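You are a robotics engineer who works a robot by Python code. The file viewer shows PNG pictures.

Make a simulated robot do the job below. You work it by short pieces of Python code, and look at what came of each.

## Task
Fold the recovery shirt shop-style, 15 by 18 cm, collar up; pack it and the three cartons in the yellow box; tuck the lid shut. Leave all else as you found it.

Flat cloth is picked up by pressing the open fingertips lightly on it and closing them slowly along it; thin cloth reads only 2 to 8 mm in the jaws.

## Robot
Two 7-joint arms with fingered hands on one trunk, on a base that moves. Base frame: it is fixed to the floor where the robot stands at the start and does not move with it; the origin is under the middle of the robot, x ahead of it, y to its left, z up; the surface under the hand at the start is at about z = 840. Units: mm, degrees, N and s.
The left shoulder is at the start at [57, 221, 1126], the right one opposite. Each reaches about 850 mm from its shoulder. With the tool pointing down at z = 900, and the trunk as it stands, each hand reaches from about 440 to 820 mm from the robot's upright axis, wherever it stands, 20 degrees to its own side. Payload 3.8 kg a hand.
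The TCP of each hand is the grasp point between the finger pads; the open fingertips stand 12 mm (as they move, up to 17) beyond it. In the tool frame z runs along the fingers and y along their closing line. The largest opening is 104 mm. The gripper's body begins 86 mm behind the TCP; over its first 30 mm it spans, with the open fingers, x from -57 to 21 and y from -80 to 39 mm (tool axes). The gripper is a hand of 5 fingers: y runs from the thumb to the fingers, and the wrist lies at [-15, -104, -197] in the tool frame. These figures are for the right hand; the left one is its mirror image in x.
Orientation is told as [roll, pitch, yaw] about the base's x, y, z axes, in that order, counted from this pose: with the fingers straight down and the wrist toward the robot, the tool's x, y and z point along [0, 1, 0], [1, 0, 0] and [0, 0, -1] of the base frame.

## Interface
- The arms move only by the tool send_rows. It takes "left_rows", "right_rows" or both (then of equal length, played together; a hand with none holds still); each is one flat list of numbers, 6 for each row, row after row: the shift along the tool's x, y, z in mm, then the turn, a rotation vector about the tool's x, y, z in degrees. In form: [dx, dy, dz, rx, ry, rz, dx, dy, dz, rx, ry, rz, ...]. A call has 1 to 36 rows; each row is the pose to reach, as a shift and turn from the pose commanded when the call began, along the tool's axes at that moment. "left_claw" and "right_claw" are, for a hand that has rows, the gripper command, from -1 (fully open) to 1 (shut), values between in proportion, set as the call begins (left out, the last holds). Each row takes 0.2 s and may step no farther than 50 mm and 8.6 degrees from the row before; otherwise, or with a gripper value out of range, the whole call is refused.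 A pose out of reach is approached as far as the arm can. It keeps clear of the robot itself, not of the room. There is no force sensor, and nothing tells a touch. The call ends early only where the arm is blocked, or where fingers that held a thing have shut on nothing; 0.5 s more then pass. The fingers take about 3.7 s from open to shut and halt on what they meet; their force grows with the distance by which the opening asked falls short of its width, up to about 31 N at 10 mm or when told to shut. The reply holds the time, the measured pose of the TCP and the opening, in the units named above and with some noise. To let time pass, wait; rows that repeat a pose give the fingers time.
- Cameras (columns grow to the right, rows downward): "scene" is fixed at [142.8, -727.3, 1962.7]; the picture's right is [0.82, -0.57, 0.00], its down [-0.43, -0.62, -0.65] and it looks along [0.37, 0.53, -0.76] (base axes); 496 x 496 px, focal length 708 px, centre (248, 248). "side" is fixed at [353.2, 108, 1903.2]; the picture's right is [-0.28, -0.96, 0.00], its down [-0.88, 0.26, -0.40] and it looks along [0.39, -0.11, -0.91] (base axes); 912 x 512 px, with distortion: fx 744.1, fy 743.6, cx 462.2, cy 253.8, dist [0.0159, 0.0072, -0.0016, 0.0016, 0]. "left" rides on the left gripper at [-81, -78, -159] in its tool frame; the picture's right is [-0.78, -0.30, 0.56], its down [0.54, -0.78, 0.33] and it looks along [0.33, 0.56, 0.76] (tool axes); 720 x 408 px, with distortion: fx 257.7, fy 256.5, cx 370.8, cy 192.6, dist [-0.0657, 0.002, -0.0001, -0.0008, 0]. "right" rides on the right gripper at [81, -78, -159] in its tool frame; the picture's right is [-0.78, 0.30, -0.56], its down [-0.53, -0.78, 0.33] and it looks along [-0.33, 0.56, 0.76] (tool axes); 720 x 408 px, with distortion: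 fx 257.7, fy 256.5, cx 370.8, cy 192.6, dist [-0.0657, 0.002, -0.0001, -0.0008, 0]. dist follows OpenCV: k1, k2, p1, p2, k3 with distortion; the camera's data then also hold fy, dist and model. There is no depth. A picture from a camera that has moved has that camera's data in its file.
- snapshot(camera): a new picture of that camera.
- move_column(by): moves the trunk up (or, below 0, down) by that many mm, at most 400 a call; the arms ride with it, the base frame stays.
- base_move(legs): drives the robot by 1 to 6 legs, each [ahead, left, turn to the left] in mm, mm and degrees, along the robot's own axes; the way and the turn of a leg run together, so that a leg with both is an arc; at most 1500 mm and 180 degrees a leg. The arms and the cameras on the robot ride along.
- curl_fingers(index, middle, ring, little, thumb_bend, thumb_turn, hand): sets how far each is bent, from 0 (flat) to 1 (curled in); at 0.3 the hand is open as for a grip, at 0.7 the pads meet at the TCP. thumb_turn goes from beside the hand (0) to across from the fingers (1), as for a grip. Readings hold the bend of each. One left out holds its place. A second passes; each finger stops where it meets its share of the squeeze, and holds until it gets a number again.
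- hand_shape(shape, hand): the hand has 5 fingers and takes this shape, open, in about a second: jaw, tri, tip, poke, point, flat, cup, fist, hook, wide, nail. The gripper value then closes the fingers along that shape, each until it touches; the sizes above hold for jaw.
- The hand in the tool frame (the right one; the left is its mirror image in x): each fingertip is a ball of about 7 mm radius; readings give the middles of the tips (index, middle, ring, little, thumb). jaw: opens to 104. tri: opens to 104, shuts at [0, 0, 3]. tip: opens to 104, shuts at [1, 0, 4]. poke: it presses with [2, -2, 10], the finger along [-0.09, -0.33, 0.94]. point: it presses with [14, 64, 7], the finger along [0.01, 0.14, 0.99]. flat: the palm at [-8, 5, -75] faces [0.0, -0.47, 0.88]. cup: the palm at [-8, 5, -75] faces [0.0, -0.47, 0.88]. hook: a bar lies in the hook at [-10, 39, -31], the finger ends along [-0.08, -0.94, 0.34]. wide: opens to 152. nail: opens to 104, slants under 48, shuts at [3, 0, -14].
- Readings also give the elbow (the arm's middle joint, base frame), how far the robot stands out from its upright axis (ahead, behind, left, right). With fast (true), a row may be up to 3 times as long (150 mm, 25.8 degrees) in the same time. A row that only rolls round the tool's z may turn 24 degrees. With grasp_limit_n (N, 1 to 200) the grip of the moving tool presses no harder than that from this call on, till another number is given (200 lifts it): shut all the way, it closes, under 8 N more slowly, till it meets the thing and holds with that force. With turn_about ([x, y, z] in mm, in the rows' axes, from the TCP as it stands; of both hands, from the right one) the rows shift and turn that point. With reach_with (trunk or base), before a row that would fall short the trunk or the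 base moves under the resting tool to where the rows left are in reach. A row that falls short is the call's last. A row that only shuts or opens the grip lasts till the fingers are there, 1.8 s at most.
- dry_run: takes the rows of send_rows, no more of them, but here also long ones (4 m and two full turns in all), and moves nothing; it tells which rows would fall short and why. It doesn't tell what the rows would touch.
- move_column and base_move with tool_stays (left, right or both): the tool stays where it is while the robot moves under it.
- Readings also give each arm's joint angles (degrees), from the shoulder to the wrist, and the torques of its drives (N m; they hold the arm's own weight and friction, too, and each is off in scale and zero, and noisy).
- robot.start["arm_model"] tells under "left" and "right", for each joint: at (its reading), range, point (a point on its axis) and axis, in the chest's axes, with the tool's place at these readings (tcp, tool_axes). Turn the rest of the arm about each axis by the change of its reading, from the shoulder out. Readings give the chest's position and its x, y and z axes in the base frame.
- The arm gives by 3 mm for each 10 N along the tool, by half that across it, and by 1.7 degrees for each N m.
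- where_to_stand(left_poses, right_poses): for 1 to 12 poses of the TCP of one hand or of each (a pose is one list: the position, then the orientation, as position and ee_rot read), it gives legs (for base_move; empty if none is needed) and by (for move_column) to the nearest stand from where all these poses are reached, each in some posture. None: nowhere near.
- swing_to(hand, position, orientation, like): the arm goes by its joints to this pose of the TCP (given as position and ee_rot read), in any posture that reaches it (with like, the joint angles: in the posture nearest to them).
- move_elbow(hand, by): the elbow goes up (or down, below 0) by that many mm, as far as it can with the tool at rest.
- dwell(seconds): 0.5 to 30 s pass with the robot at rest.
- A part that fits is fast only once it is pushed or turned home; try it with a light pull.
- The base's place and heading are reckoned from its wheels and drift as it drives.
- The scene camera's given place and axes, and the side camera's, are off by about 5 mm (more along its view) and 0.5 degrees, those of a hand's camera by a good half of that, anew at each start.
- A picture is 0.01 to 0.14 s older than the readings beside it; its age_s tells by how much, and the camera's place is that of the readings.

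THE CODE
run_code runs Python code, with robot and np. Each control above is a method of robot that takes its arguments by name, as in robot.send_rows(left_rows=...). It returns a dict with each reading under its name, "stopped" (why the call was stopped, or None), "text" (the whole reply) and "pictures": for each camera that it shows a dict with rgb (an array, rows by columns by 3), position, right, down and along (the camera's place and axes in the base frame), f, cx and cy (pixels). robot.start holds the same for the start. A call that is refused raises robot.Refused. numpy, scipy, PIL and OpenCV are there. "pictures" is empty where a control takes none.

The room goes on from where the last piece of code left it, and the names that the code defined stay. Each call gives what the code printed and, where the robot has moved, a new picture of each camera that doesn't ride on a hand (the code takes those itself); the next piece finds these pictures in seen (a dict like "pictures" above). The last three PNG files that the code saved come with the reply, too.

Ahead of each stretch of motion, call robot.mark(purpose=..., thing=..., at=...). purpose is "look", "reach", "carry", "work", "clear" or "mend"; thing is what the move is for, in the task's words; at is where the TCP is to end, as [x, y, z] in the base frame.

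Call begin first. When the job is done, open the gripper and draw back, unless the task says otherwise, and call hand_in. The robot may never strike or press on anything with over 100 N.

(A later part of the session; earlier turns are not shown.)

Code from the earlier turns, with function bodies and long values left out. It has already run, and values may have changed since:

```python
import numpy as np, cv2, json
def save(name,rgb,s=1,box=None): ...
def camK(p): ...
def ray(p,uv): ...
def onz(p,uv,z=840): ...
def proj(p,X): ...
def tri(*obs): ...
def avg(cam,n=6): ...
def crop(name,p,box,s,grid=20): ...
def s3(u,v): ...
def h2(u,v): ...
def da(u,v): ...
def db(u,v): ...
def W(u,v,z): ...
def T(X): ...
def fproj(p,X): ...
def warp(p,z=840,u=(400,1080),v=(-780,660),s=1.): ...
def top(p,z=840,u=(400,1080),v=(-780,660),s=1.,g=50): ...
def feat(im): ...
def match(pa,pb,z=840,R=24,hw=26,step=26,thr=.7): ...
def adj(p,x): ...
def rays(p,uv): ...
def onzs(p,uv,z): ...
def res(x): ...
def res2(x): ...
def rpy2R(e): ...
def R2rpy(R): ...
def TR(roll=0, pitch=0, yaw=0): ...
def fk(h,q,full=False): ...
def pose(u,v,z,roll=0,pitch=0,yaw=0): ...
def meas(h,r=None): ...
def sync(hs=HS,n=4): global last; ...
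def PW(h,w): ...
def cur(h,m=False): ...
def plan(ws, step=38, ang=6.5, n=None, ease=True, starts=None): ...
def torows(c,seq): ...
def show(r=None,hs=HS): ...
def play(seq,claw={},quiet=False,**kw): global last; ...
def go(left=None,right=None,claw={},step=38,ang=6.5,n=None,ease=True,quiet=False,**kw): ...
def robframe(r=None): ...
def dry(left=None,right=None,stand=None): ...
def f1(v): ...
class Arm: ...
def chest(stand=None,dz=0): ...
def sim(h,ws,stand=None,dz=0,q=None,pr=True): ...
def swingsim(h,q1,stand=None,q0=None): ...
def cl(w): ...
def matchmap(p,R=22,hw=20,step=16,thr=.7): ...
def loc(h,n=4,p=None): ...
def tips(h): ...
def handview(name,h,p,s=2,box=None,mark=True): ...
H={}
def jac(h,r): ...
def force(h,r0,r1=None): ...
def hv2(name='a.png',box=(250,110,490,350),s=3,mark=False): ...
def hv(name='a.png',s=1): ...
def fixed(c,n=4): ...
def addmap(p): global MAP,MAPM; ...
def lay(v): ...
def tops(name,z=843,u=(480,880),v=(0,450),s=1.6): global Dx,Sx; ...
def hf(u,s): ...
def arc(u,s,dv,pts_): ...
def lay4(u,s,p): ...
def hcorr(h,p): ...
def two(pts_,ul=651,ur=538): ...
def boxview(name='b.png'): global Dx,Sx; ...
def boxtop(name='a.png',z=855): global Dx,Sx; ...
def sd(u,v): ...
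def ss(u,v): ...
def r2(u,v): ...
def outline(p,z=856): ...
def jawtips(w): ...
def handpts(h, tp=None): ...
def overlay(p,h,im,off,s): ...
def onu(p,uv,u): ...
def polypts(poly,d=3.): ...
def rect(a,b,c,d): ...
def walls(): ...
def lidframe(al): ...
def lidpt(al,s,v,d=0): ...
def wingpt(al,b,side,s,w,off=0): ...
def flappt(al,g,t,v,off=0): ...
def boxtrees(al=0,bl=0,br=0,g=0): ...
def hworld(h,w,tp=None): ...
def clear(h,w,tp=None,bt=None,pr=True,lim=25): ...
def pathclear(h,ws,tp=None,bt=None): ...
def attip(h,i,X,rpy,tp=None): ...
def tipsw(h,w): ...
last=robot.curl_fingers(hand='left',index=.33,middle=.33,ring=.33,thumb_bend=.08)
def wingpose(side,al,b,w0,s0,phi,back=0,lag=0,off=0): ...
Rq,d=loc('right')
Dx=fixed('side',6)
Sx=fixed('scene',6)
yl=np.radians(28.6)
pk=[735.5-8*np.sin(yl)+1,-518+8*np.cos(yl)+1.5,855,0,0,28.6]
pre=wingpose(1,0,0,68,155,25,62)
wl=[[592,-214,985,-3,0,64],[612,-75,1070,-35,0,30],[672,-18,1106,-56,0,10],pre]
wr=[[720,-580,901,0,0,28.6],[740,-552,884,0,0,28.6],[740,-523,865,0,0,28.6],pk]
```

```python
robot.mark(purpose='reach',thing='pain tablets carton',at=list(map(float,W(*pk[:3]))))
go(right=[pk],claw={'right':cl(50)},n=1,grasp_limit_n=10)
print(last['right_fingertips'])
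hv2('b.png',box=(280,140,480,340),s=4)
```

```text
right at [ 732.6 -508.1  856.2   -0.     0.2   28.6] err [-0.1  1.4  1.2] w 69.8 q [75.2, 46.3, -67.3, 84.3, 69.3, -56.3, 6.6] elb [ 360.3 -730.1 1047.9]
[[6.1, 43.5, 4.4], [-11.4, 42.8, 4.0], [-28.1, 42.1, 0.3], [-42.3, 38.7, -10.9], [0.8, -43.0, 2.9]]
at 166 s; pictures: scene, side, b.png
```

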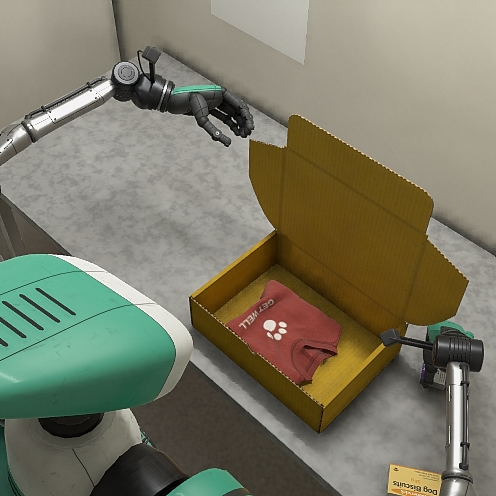

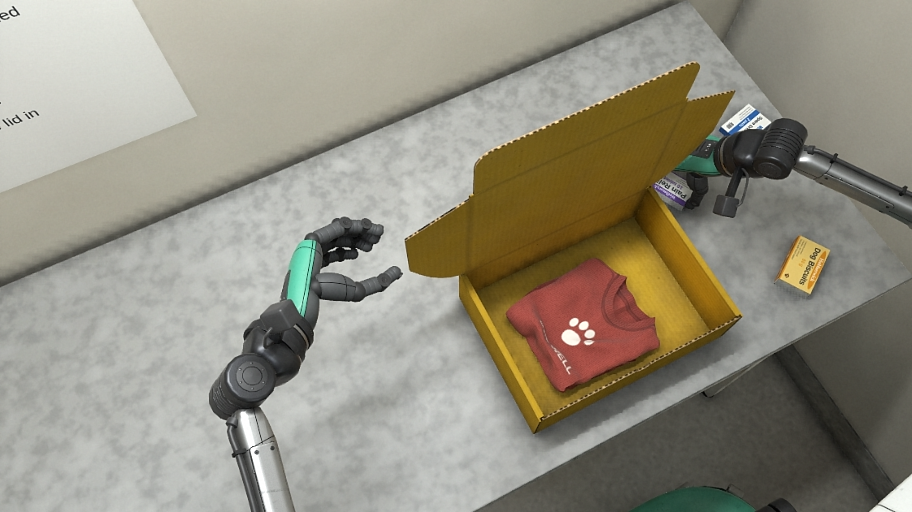

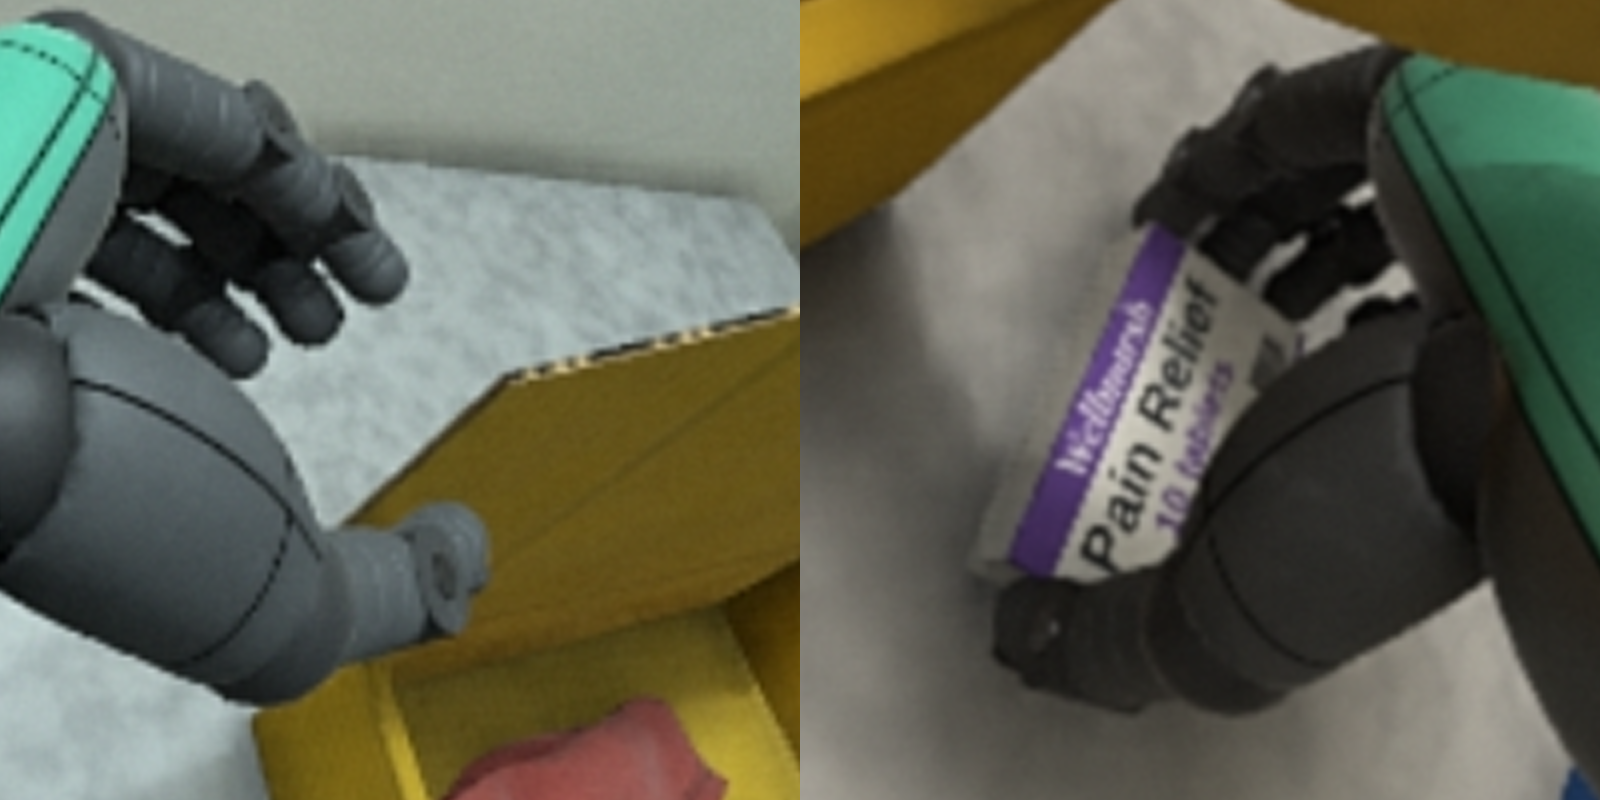

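```python
wr=[[722,-535,868,0,0,27],[655,-540,935,0,0,17],[606,-480,982,-4,0,5],[593,-402,972,-8,0,0],[592,-391,925,-8,0,0],[592,-391,882,-8,0,0]]
pathclear('right',wr);print(sim('right',wr,pr=False)[0])
robot.mark(purpose='carry',thing='pain tablets carton',at=list(map(float,W(592,-381,859))))
go(right=wr,step=42)
H['right']=avg('right',3);handview('b.png','right',H['right'],2,None,False)
boxtop('a.png')
```

```text
right {'walls': (4.7, 'f3', [592, -391, 917]), 'wingR': (14.2, 'palm', [689, -542, 904]), 'table': (8.0, 'f0', [729, -522, 859])}
22.15698682853099
STOPPED stopped in row 9 (right hand): the held thing left the tool; the commanded pose is now the measured one
clock: 168.2
left_position: [715.4, 106.6, 1115.2]
left_ee_rot: [-65.2, -0.1, 10.6]
left_grip_width: 40.0
left_shape: jaw
left_bend: [0.54, 0.54, 0.55, 0.55, 0.54, 1.0]
left_fingertips: [[-6.6, 27.2, 4.3], [10.8, 27.2, 3.9], [28.0, 26.4, -0.3], [42.3, 29.1, -13.4], [-0.4, -27.9, 2.8]]
left_joint angles: [115.9, 68.0, -103.1, 74.0, 155.4, -49.5, 7.8]
left_joint torques: [12.56, -3.25, 8.22, -0.63, 0.76, 0.48, -0.11]
left_elbow: [255.0, 214.1, 1159.1]
right_position: [653.8, -284.8, 967.7]
right_ee_rot: [-8.0, 0.1, 10.6]
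right_grip_width: 49.3
right_shape: jaw
right_bend: [0.51, 0.51, 0.51, 0.5, 0.51, 1.0]
right_fingertips: [[6.4, 32.0, 3.6], [-11.0, 32.3, 3.9], [-26.6, 32.6, 0.6], [-41.1, 35.6, -11.6], [0.2, -32.8, 3.0]]
right_joint angles: [88.6, 37.5, -72.4, 118.7, 49.2, -100.7, 68.2]
right_joint torques: [12.41, -0.31, 7.77, 0.92, -0.63, 0.31, -0.02]
right_elbow: [518.1, -610.0, 1089.0]
right joints allow a turn about the tool's z of: [130.0, -220.0]
trunk travel left (down, up): [-207.0, 250.0]
robot x, y, heading: [151.8, -292.9, 10.5]
stands out: [680.0, 380.0, 540.0, 440.0]
chest position: [170.8, -290.4, 1133.3]
chest axes: [[0.971, 0.1749, -0.1633], [-0.1772, 0.9842, 0.0005], [0.1608, 0.0284, 0.9866]]
stopped in row 9 (right hand): the held thing left the tool; the commanded pose is now the measured one
at 168 s; pictures: scene, side, b.png, a.png
```

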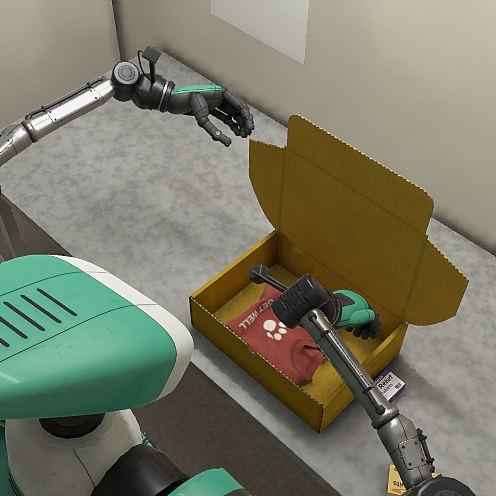

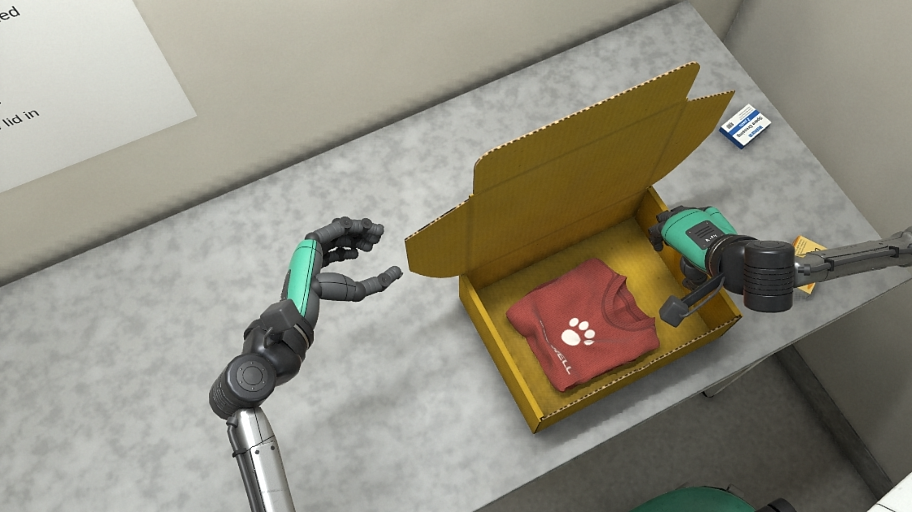

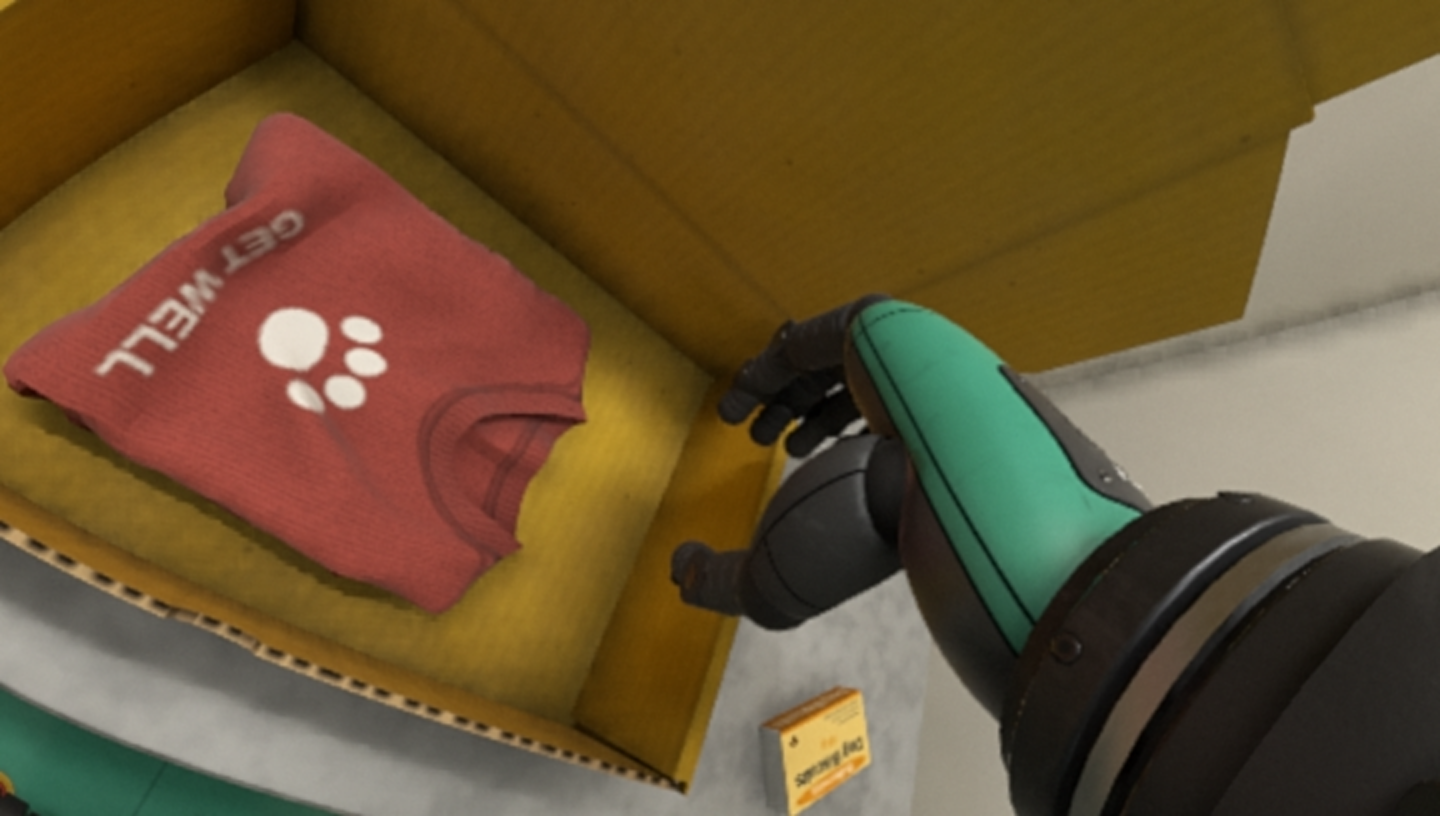

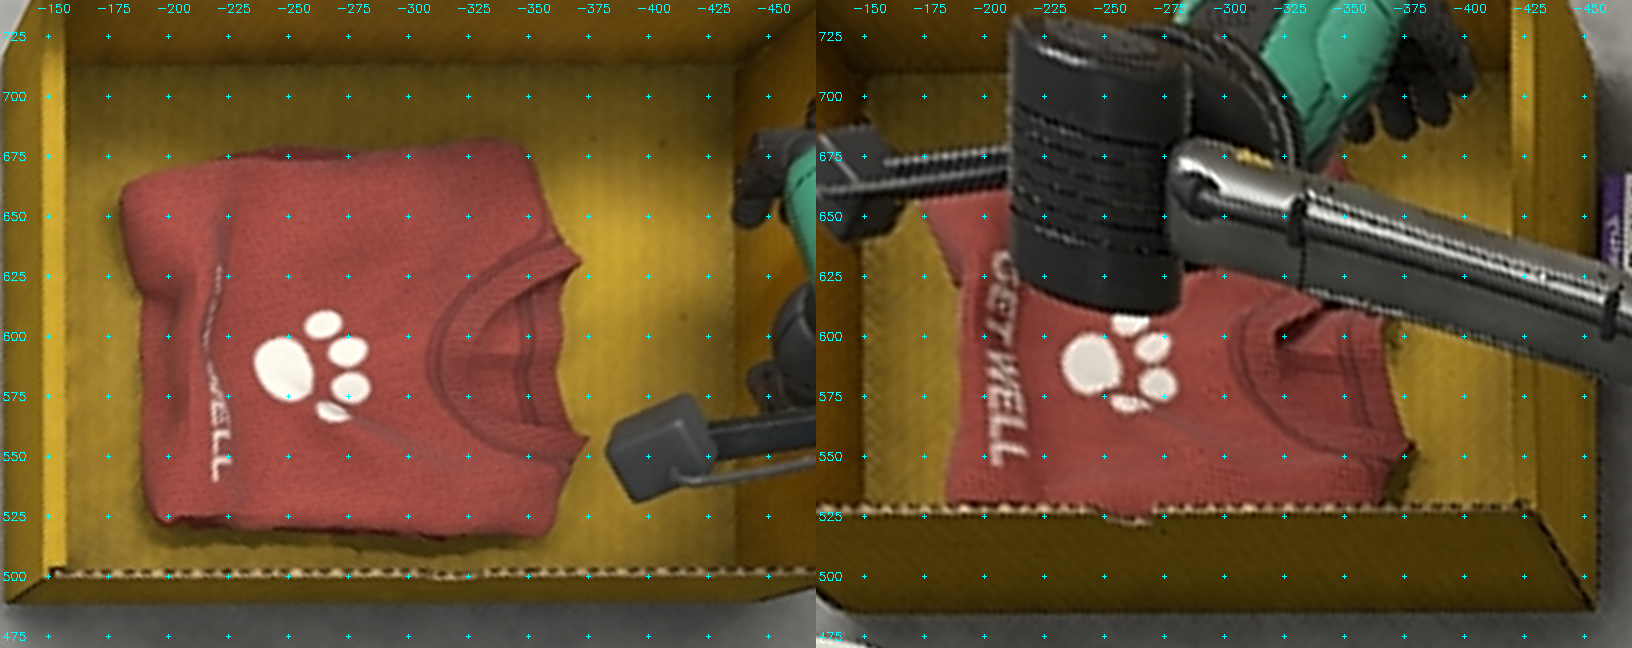

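```python
save('a.png',np.hstack([top(Sx,857,(560,720),(-560,-430),5,10),top(Dx,857,(560,720),(-560,-430),5,10)]))
H['left']=avg('left',4)
handview('b.png','left',H['left'],5,(440,260,620,408),False)
show()
```

```text
left at [ 718.3  -21.  1116.2  -65.2   -0.1    0.2] err [-0.2  0.8 -0. ] w 40.0 q [115.9, 68.0, -103.1, 74.0, 155.4, -49.5, 7.8] elb [ 289.5  164.6 1159.1]
right at [ 592.6 -399.1  965.7   -8.     0.1    0.2] err [0. 0. 0.] w 49.3 q [88.6, 37.5, -72.4, 118.7, 49.2, -100.7, 68.2] elb [ 399.5 -693.5 1089. ]
at 168 s; pictures: a.png, b.png
```

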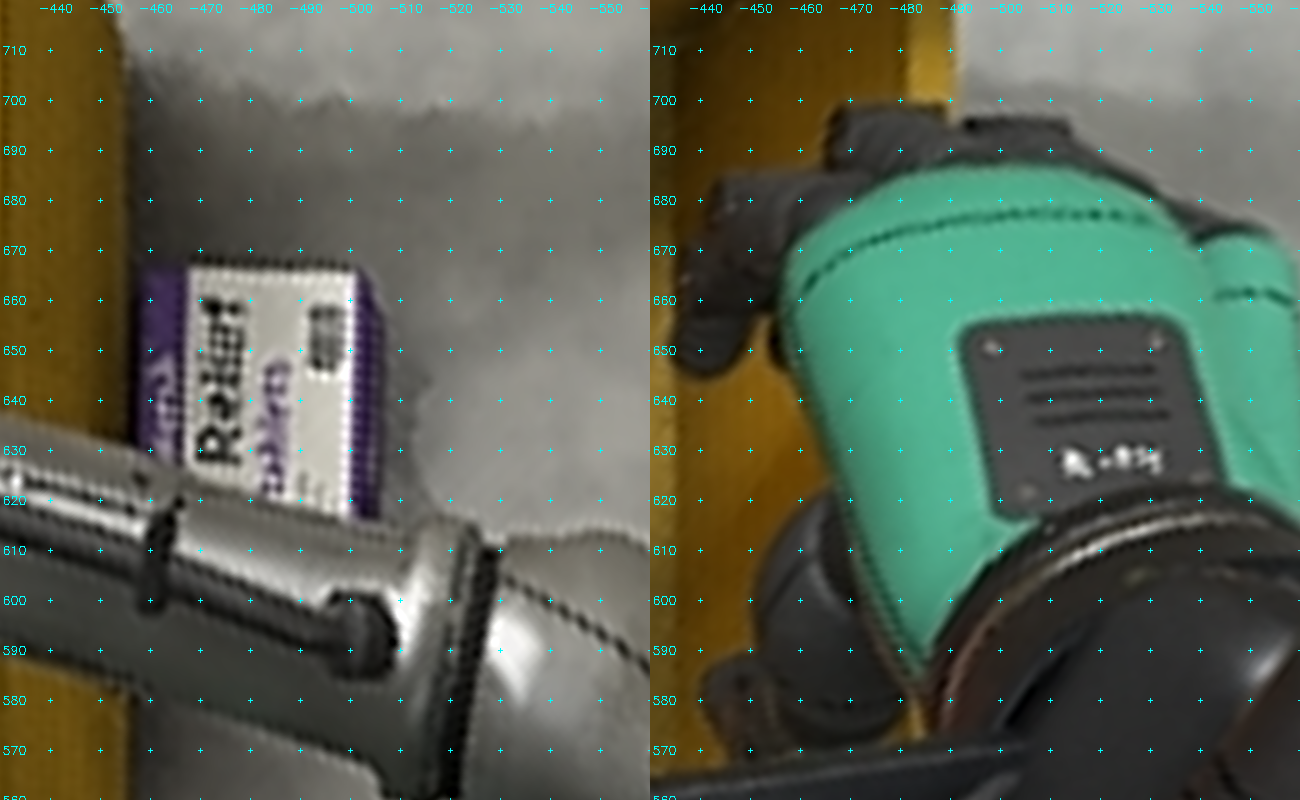

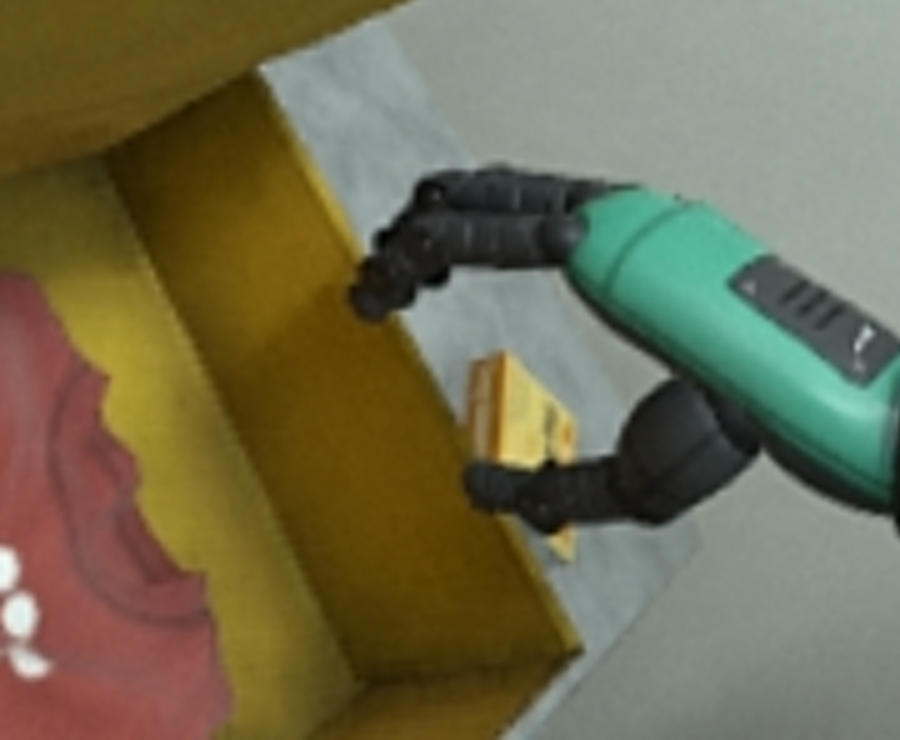

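```python
robot.mark(purpose='mend',thing='pain tablets carton',at=list(map(float,W(629,-478,852))))
wr=[[608,-445,972,-2,0,0],[625,-482,950,3,0,0],[629,-482,890,4,0,0]]
pathclear('right',wr,jawtips(90))
go(right=wr,claw={'right':cl(90)},n=8,grasp_limit_n=200)
Rq,d=loc('right');Dx=fixed('side',4);Sx=fixed('scene',4)
handview('b.png','right',Rq,3,(180,80,560,408),False)
save('a.png',np.hstack([top(Rq,857,(570,690),(-530,-430),5,10),top(Sx,857,(570,690),(-530,-430),5,10),top(Dx,857,(570,690),(-530,-430),5,10)]))
```

```text
right {'walls': (17.1, 'f0', [629, -482, 890]), 'wingR': (19.8, 'f1', [627, -482, 931])}
right at [ 628.8 -481.3  889.7    3.9    0.     0. ] err [-0.2  0.7 -0.3] w 89.0 q [75.0, 57.4, -69.4, 117.9, 48.6, -73.2, 61.7] elb [ 322.6 -768.8 1060.9]
right n 14 res 0.08 cam shift [-0.3 -2.1  1.2] rot [-0.46, -0.28, -0.02] tcp true-told [ 0.4 -3.4  2.1]
at 170 s; pictures: scene, side, b.png, a.png
```

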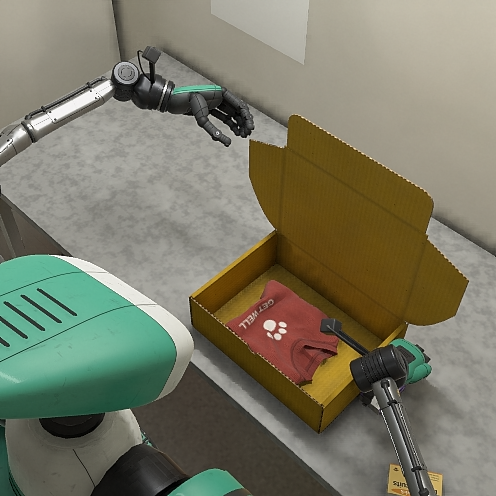

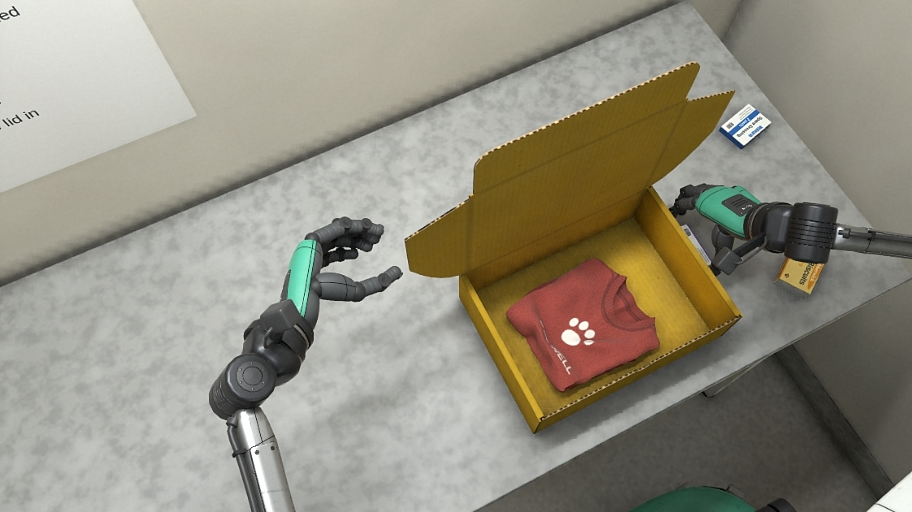

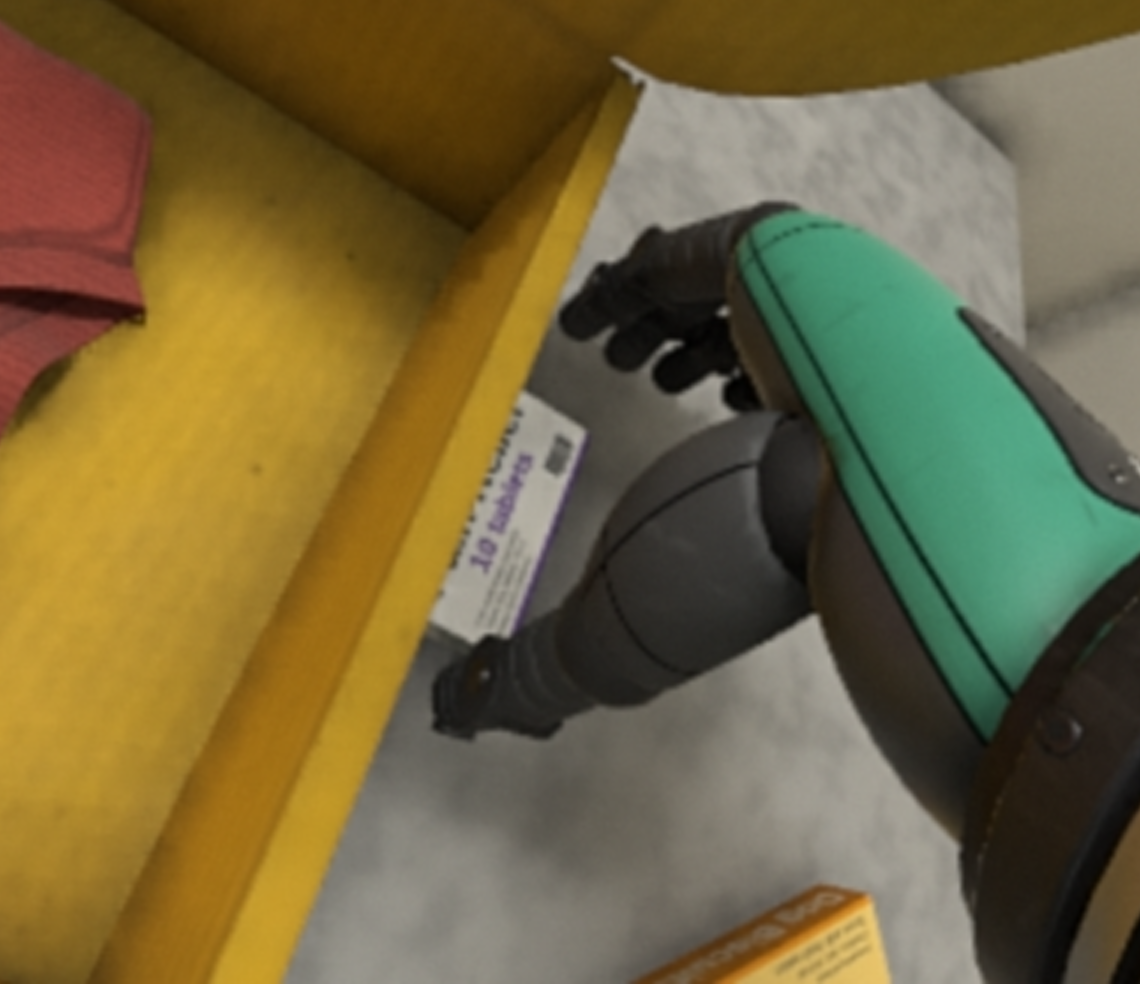

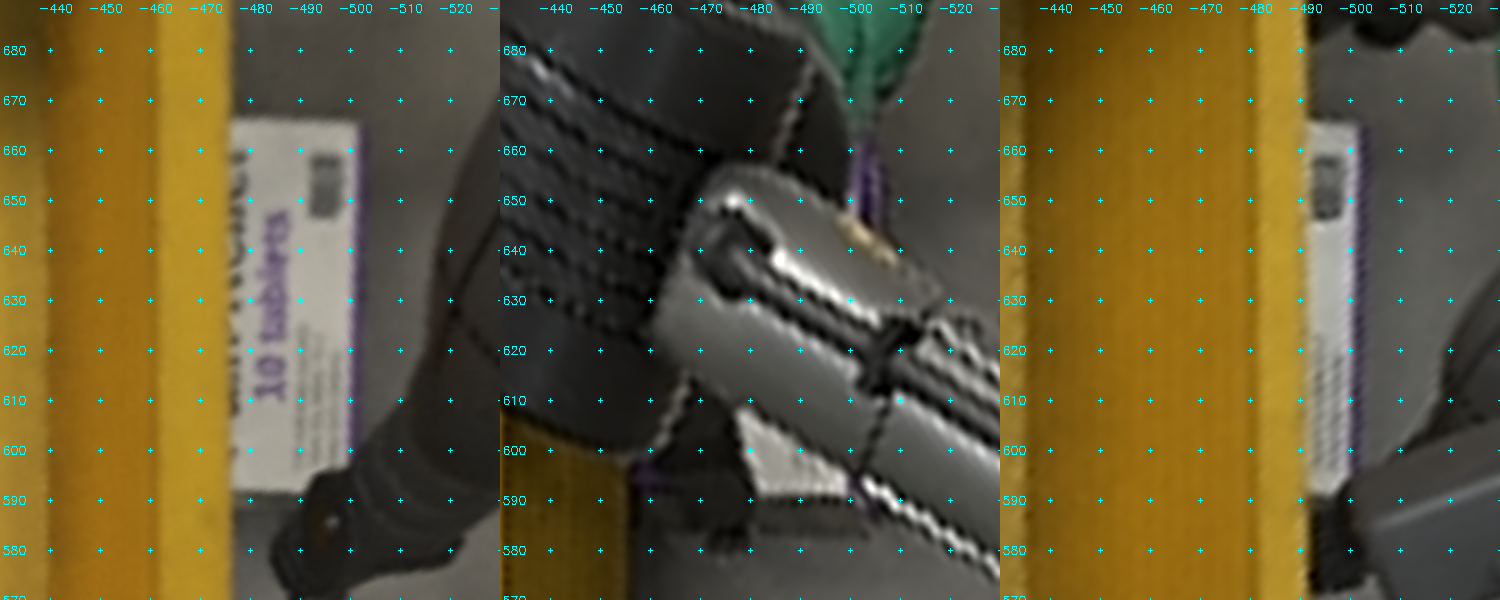

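```python
pk=[629,-475.5,851.5,3,0,-1.5]
clear('right',[629,-477,856,3,0,-1.5])
r0=last
go(right=[[629,-477,868,3,0,-1],pk],step=18)
print(force('right',r0))
Rq,d=loc('right')
handview('b.png','right',Rq,5,(270,140,470,340),False)
```

```text
[ 629 -477  856    3    0   -2] {'walls': (9.7, 'palm'), 'table': (4.2, 'f1')}
right at [ 629.3 -474.8  851.4    2.9    0.    -1.7] err [ 0.3  0.7 -0.1] w 89.0 q [71.4, 54.9, -71.8, 116.3, 41.9, -72.3, 65.5] elb [ 327.  -760.5 1045.2]
[ 1.7 -0.4 -1. ]
right n 7 res 0.13 cam shift [-1.3 -4.2  3.1] rot [0.02, -0.27, 0.13] tcp true-told [-0.3 -3.9  3.4]
at 171 s; pictures: scene, side, b.png
```

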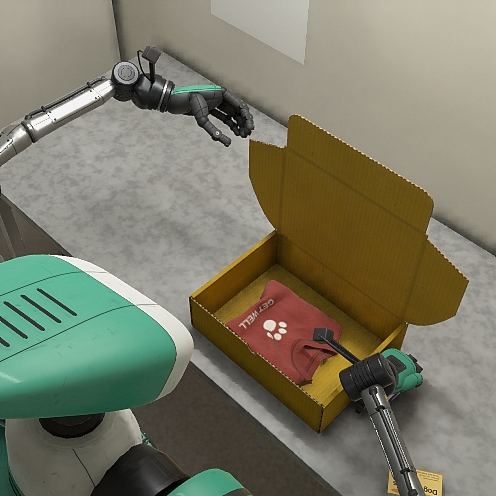

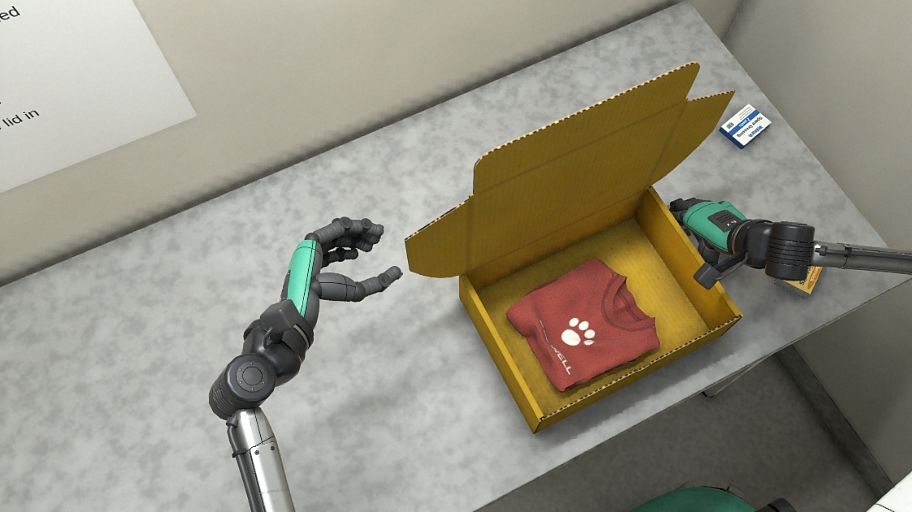

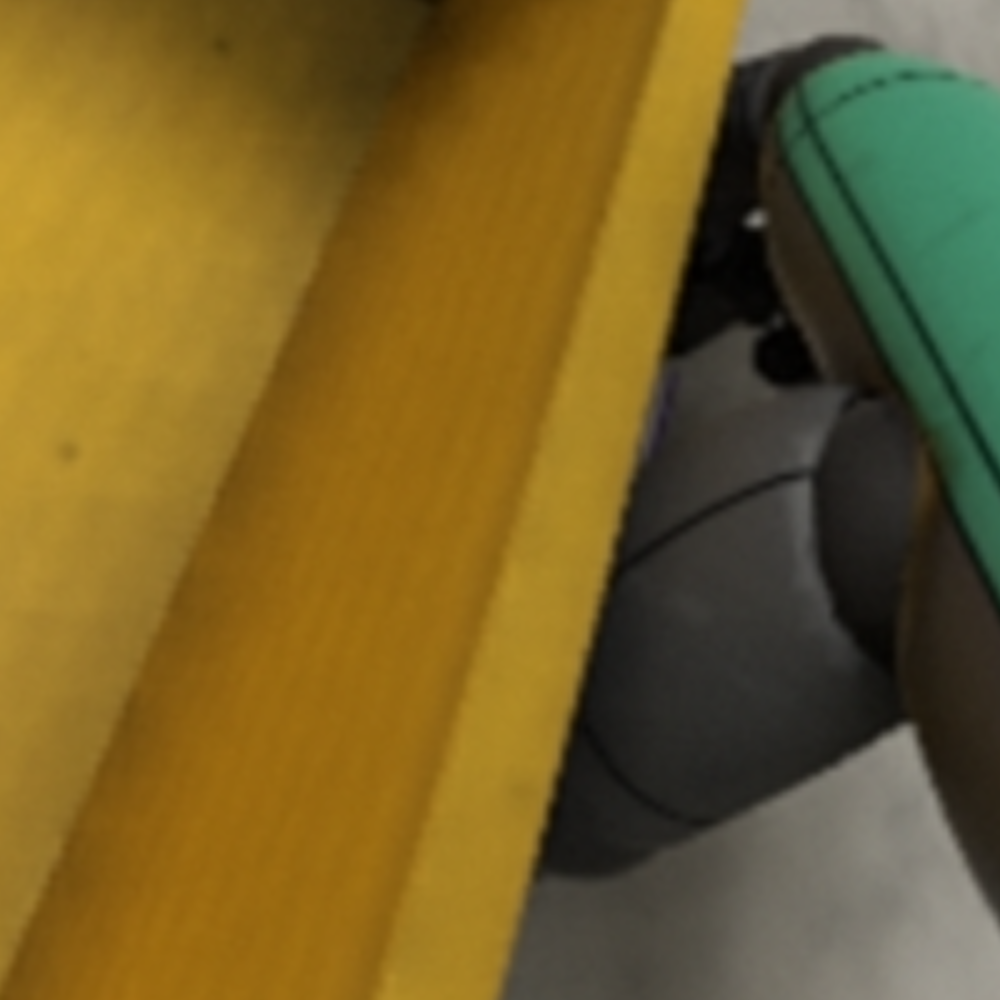

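```python
r1=last;pk[2]=849
go(right=[pk],n=1)
f=force('right',r1);print(f,last['right_fingertips'],r1['right_fingertips'])
if f[2]>6: pk[2]=850.5
go(right=[pk],claw={'right':cl(56)},n=1,grasp_limit_n=14)
print(last['right_fingertips'],force('right',r1))
```

```text
right at [ 628.8 -475.4  850.2    2.9   -0.4   -1.7] err [-0.2  0.1  1.2] w 89.8 q [71.2, 55.0, -71.9, 116.5, 41.3, -72.0, 65.7] elb [ 325.9 -761.  1044.1]
[1.9 0.8 2.1] [[5.9, 52.3, 3.4], [-10.7, 51.9, 4.2], [-26.7, 52.3, -0.3], [-42.2, 48.9, -14.4], [0.4, -52.8, 3.1]] [[5.9, 52.3, 3.4], [-10.7, 51.9, 4.2], [-26.7, 52.3, -0.3], [-42.2, 48.9, -14.4], [0.4, -52.8, 3.1]]
right at [ 628.9 -474.5  849.6    2.9   -0.3   -1.7] err [-0.1  1.   0.6] w 68.8 q [71.1, 54.9, -71.9, 116.5, 41.2, -72.1, 65.8] elb [ 326.1 -760.3 1044. ]
[[6.4, 42.7, 4.0], [-10.4, 43.3, 3.5], [-27.2, 42.6, -0.2], [-41.2, 35.6, -10.5], [-1.4, -42.0, 3.2]] [ 0.6 -0.7  2.8]
at 174 s; pictures: scene, side
```

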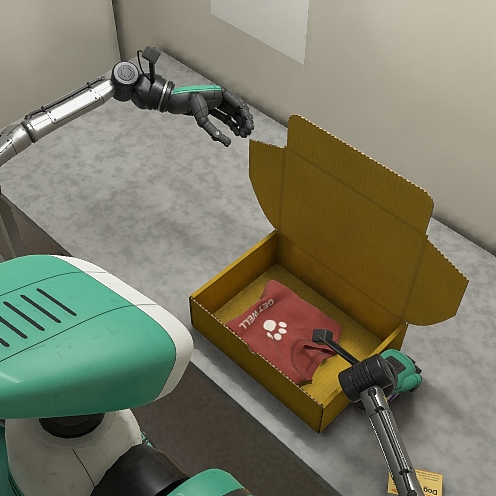

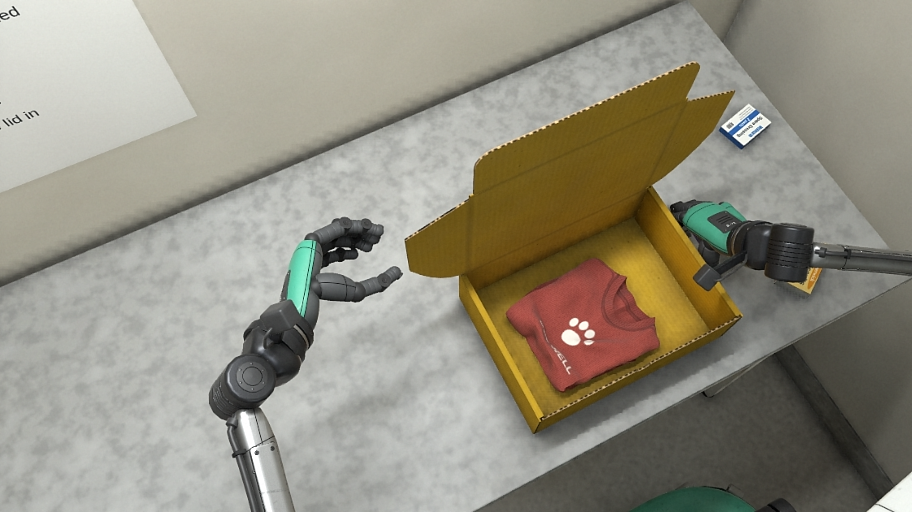

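```python
robot.mark(purpose='carry',thing='pain tablets carton',at=list(map(float,W(592,-384,856))))
go(right=[[628,-480,868,3,0,-1.5],[625,-492,895,2,0,-1]],step=22)
print(last['right_fingertips'])
H['right']=avg('right',3);handview('b.png','right',H['right'],5,(270,140,470,340),False)
```

```text
right at [ 624.6 -491.6  894.2    1.9    0.    -1.2] err [-0.4  0.4 -0.8] w 68.8 q [74.5, 58.0, -68.1, 119.1, 47.8, -76.1, 61.7] elb [ 320.2 -770.7 1061.9]
[[5.6, 40.5, 3.5], [-11.0, 42.2, 3.5], [-27.2, 42.6, -0.2], [-41.1, 34.0, -9.9], [-1.4, -42.0, 3.2]]
at 175 s; pictures: scene, side, b.png
```

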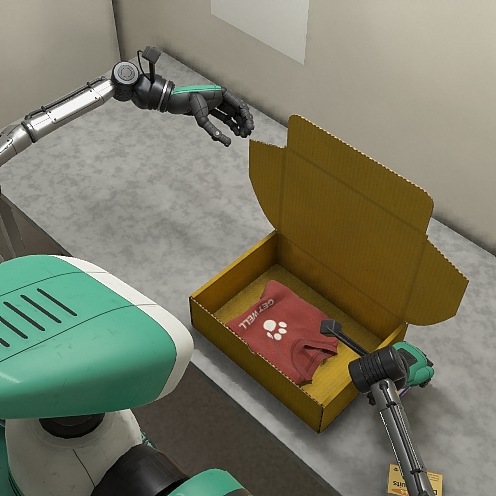

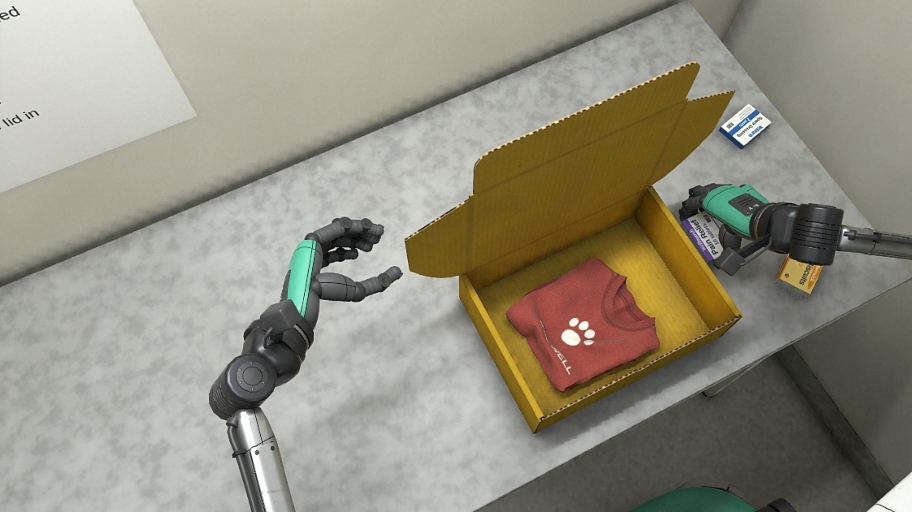

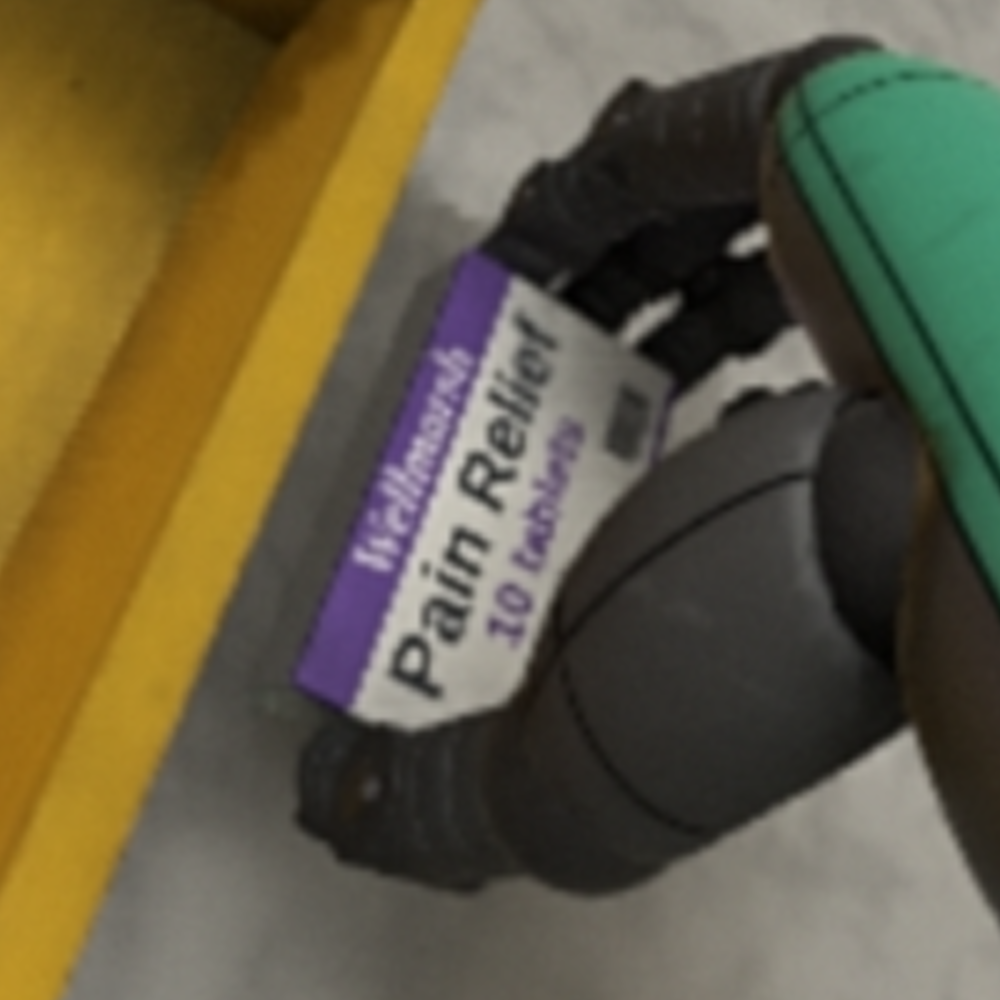

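```python
wr=[[615,-488,955,0,0,0],[600,-445,975,-5,0,0],[593,-392,958,-9,0,0],[593,-388,920,-10,0,0],[593,-390,878,-10,0,0]]
pathclear('right',wr)
go(right=wr,step=36)
print(last['right_fingertips'])
H['right']=avg('right',3);handview('b.png','right',H['right'],3,(150,60,520,380),False)
boxtop('a.png')
```

```text
right {'walls': (7.3, 'f3', [593, -390, 878]), 'wingR': (28.9, 'f1', [621, -490, 935]), 'table': (26.6, 'f0', [593, -390, 878])}
right at [ 593.1 -389.4  877.4   -9.9    0.     0.2] err [ 0.1  0.6 -0.6] w 69.3 q [81.4, 35.9, -80.7, 116.9, 38.1, -95.2, 71.9] elb [ 397.1 -684.9 1053. ]
[[5.6, 40.5, 3.5], [-11.0, 42.2, 3.5], [-27.2, 42.6, -0.2], [-41.0, 34.3, -10.8], [-1.4, -42.0, 3.2]]
at 177 s; pictures: scene, side, b.png, a.png
```

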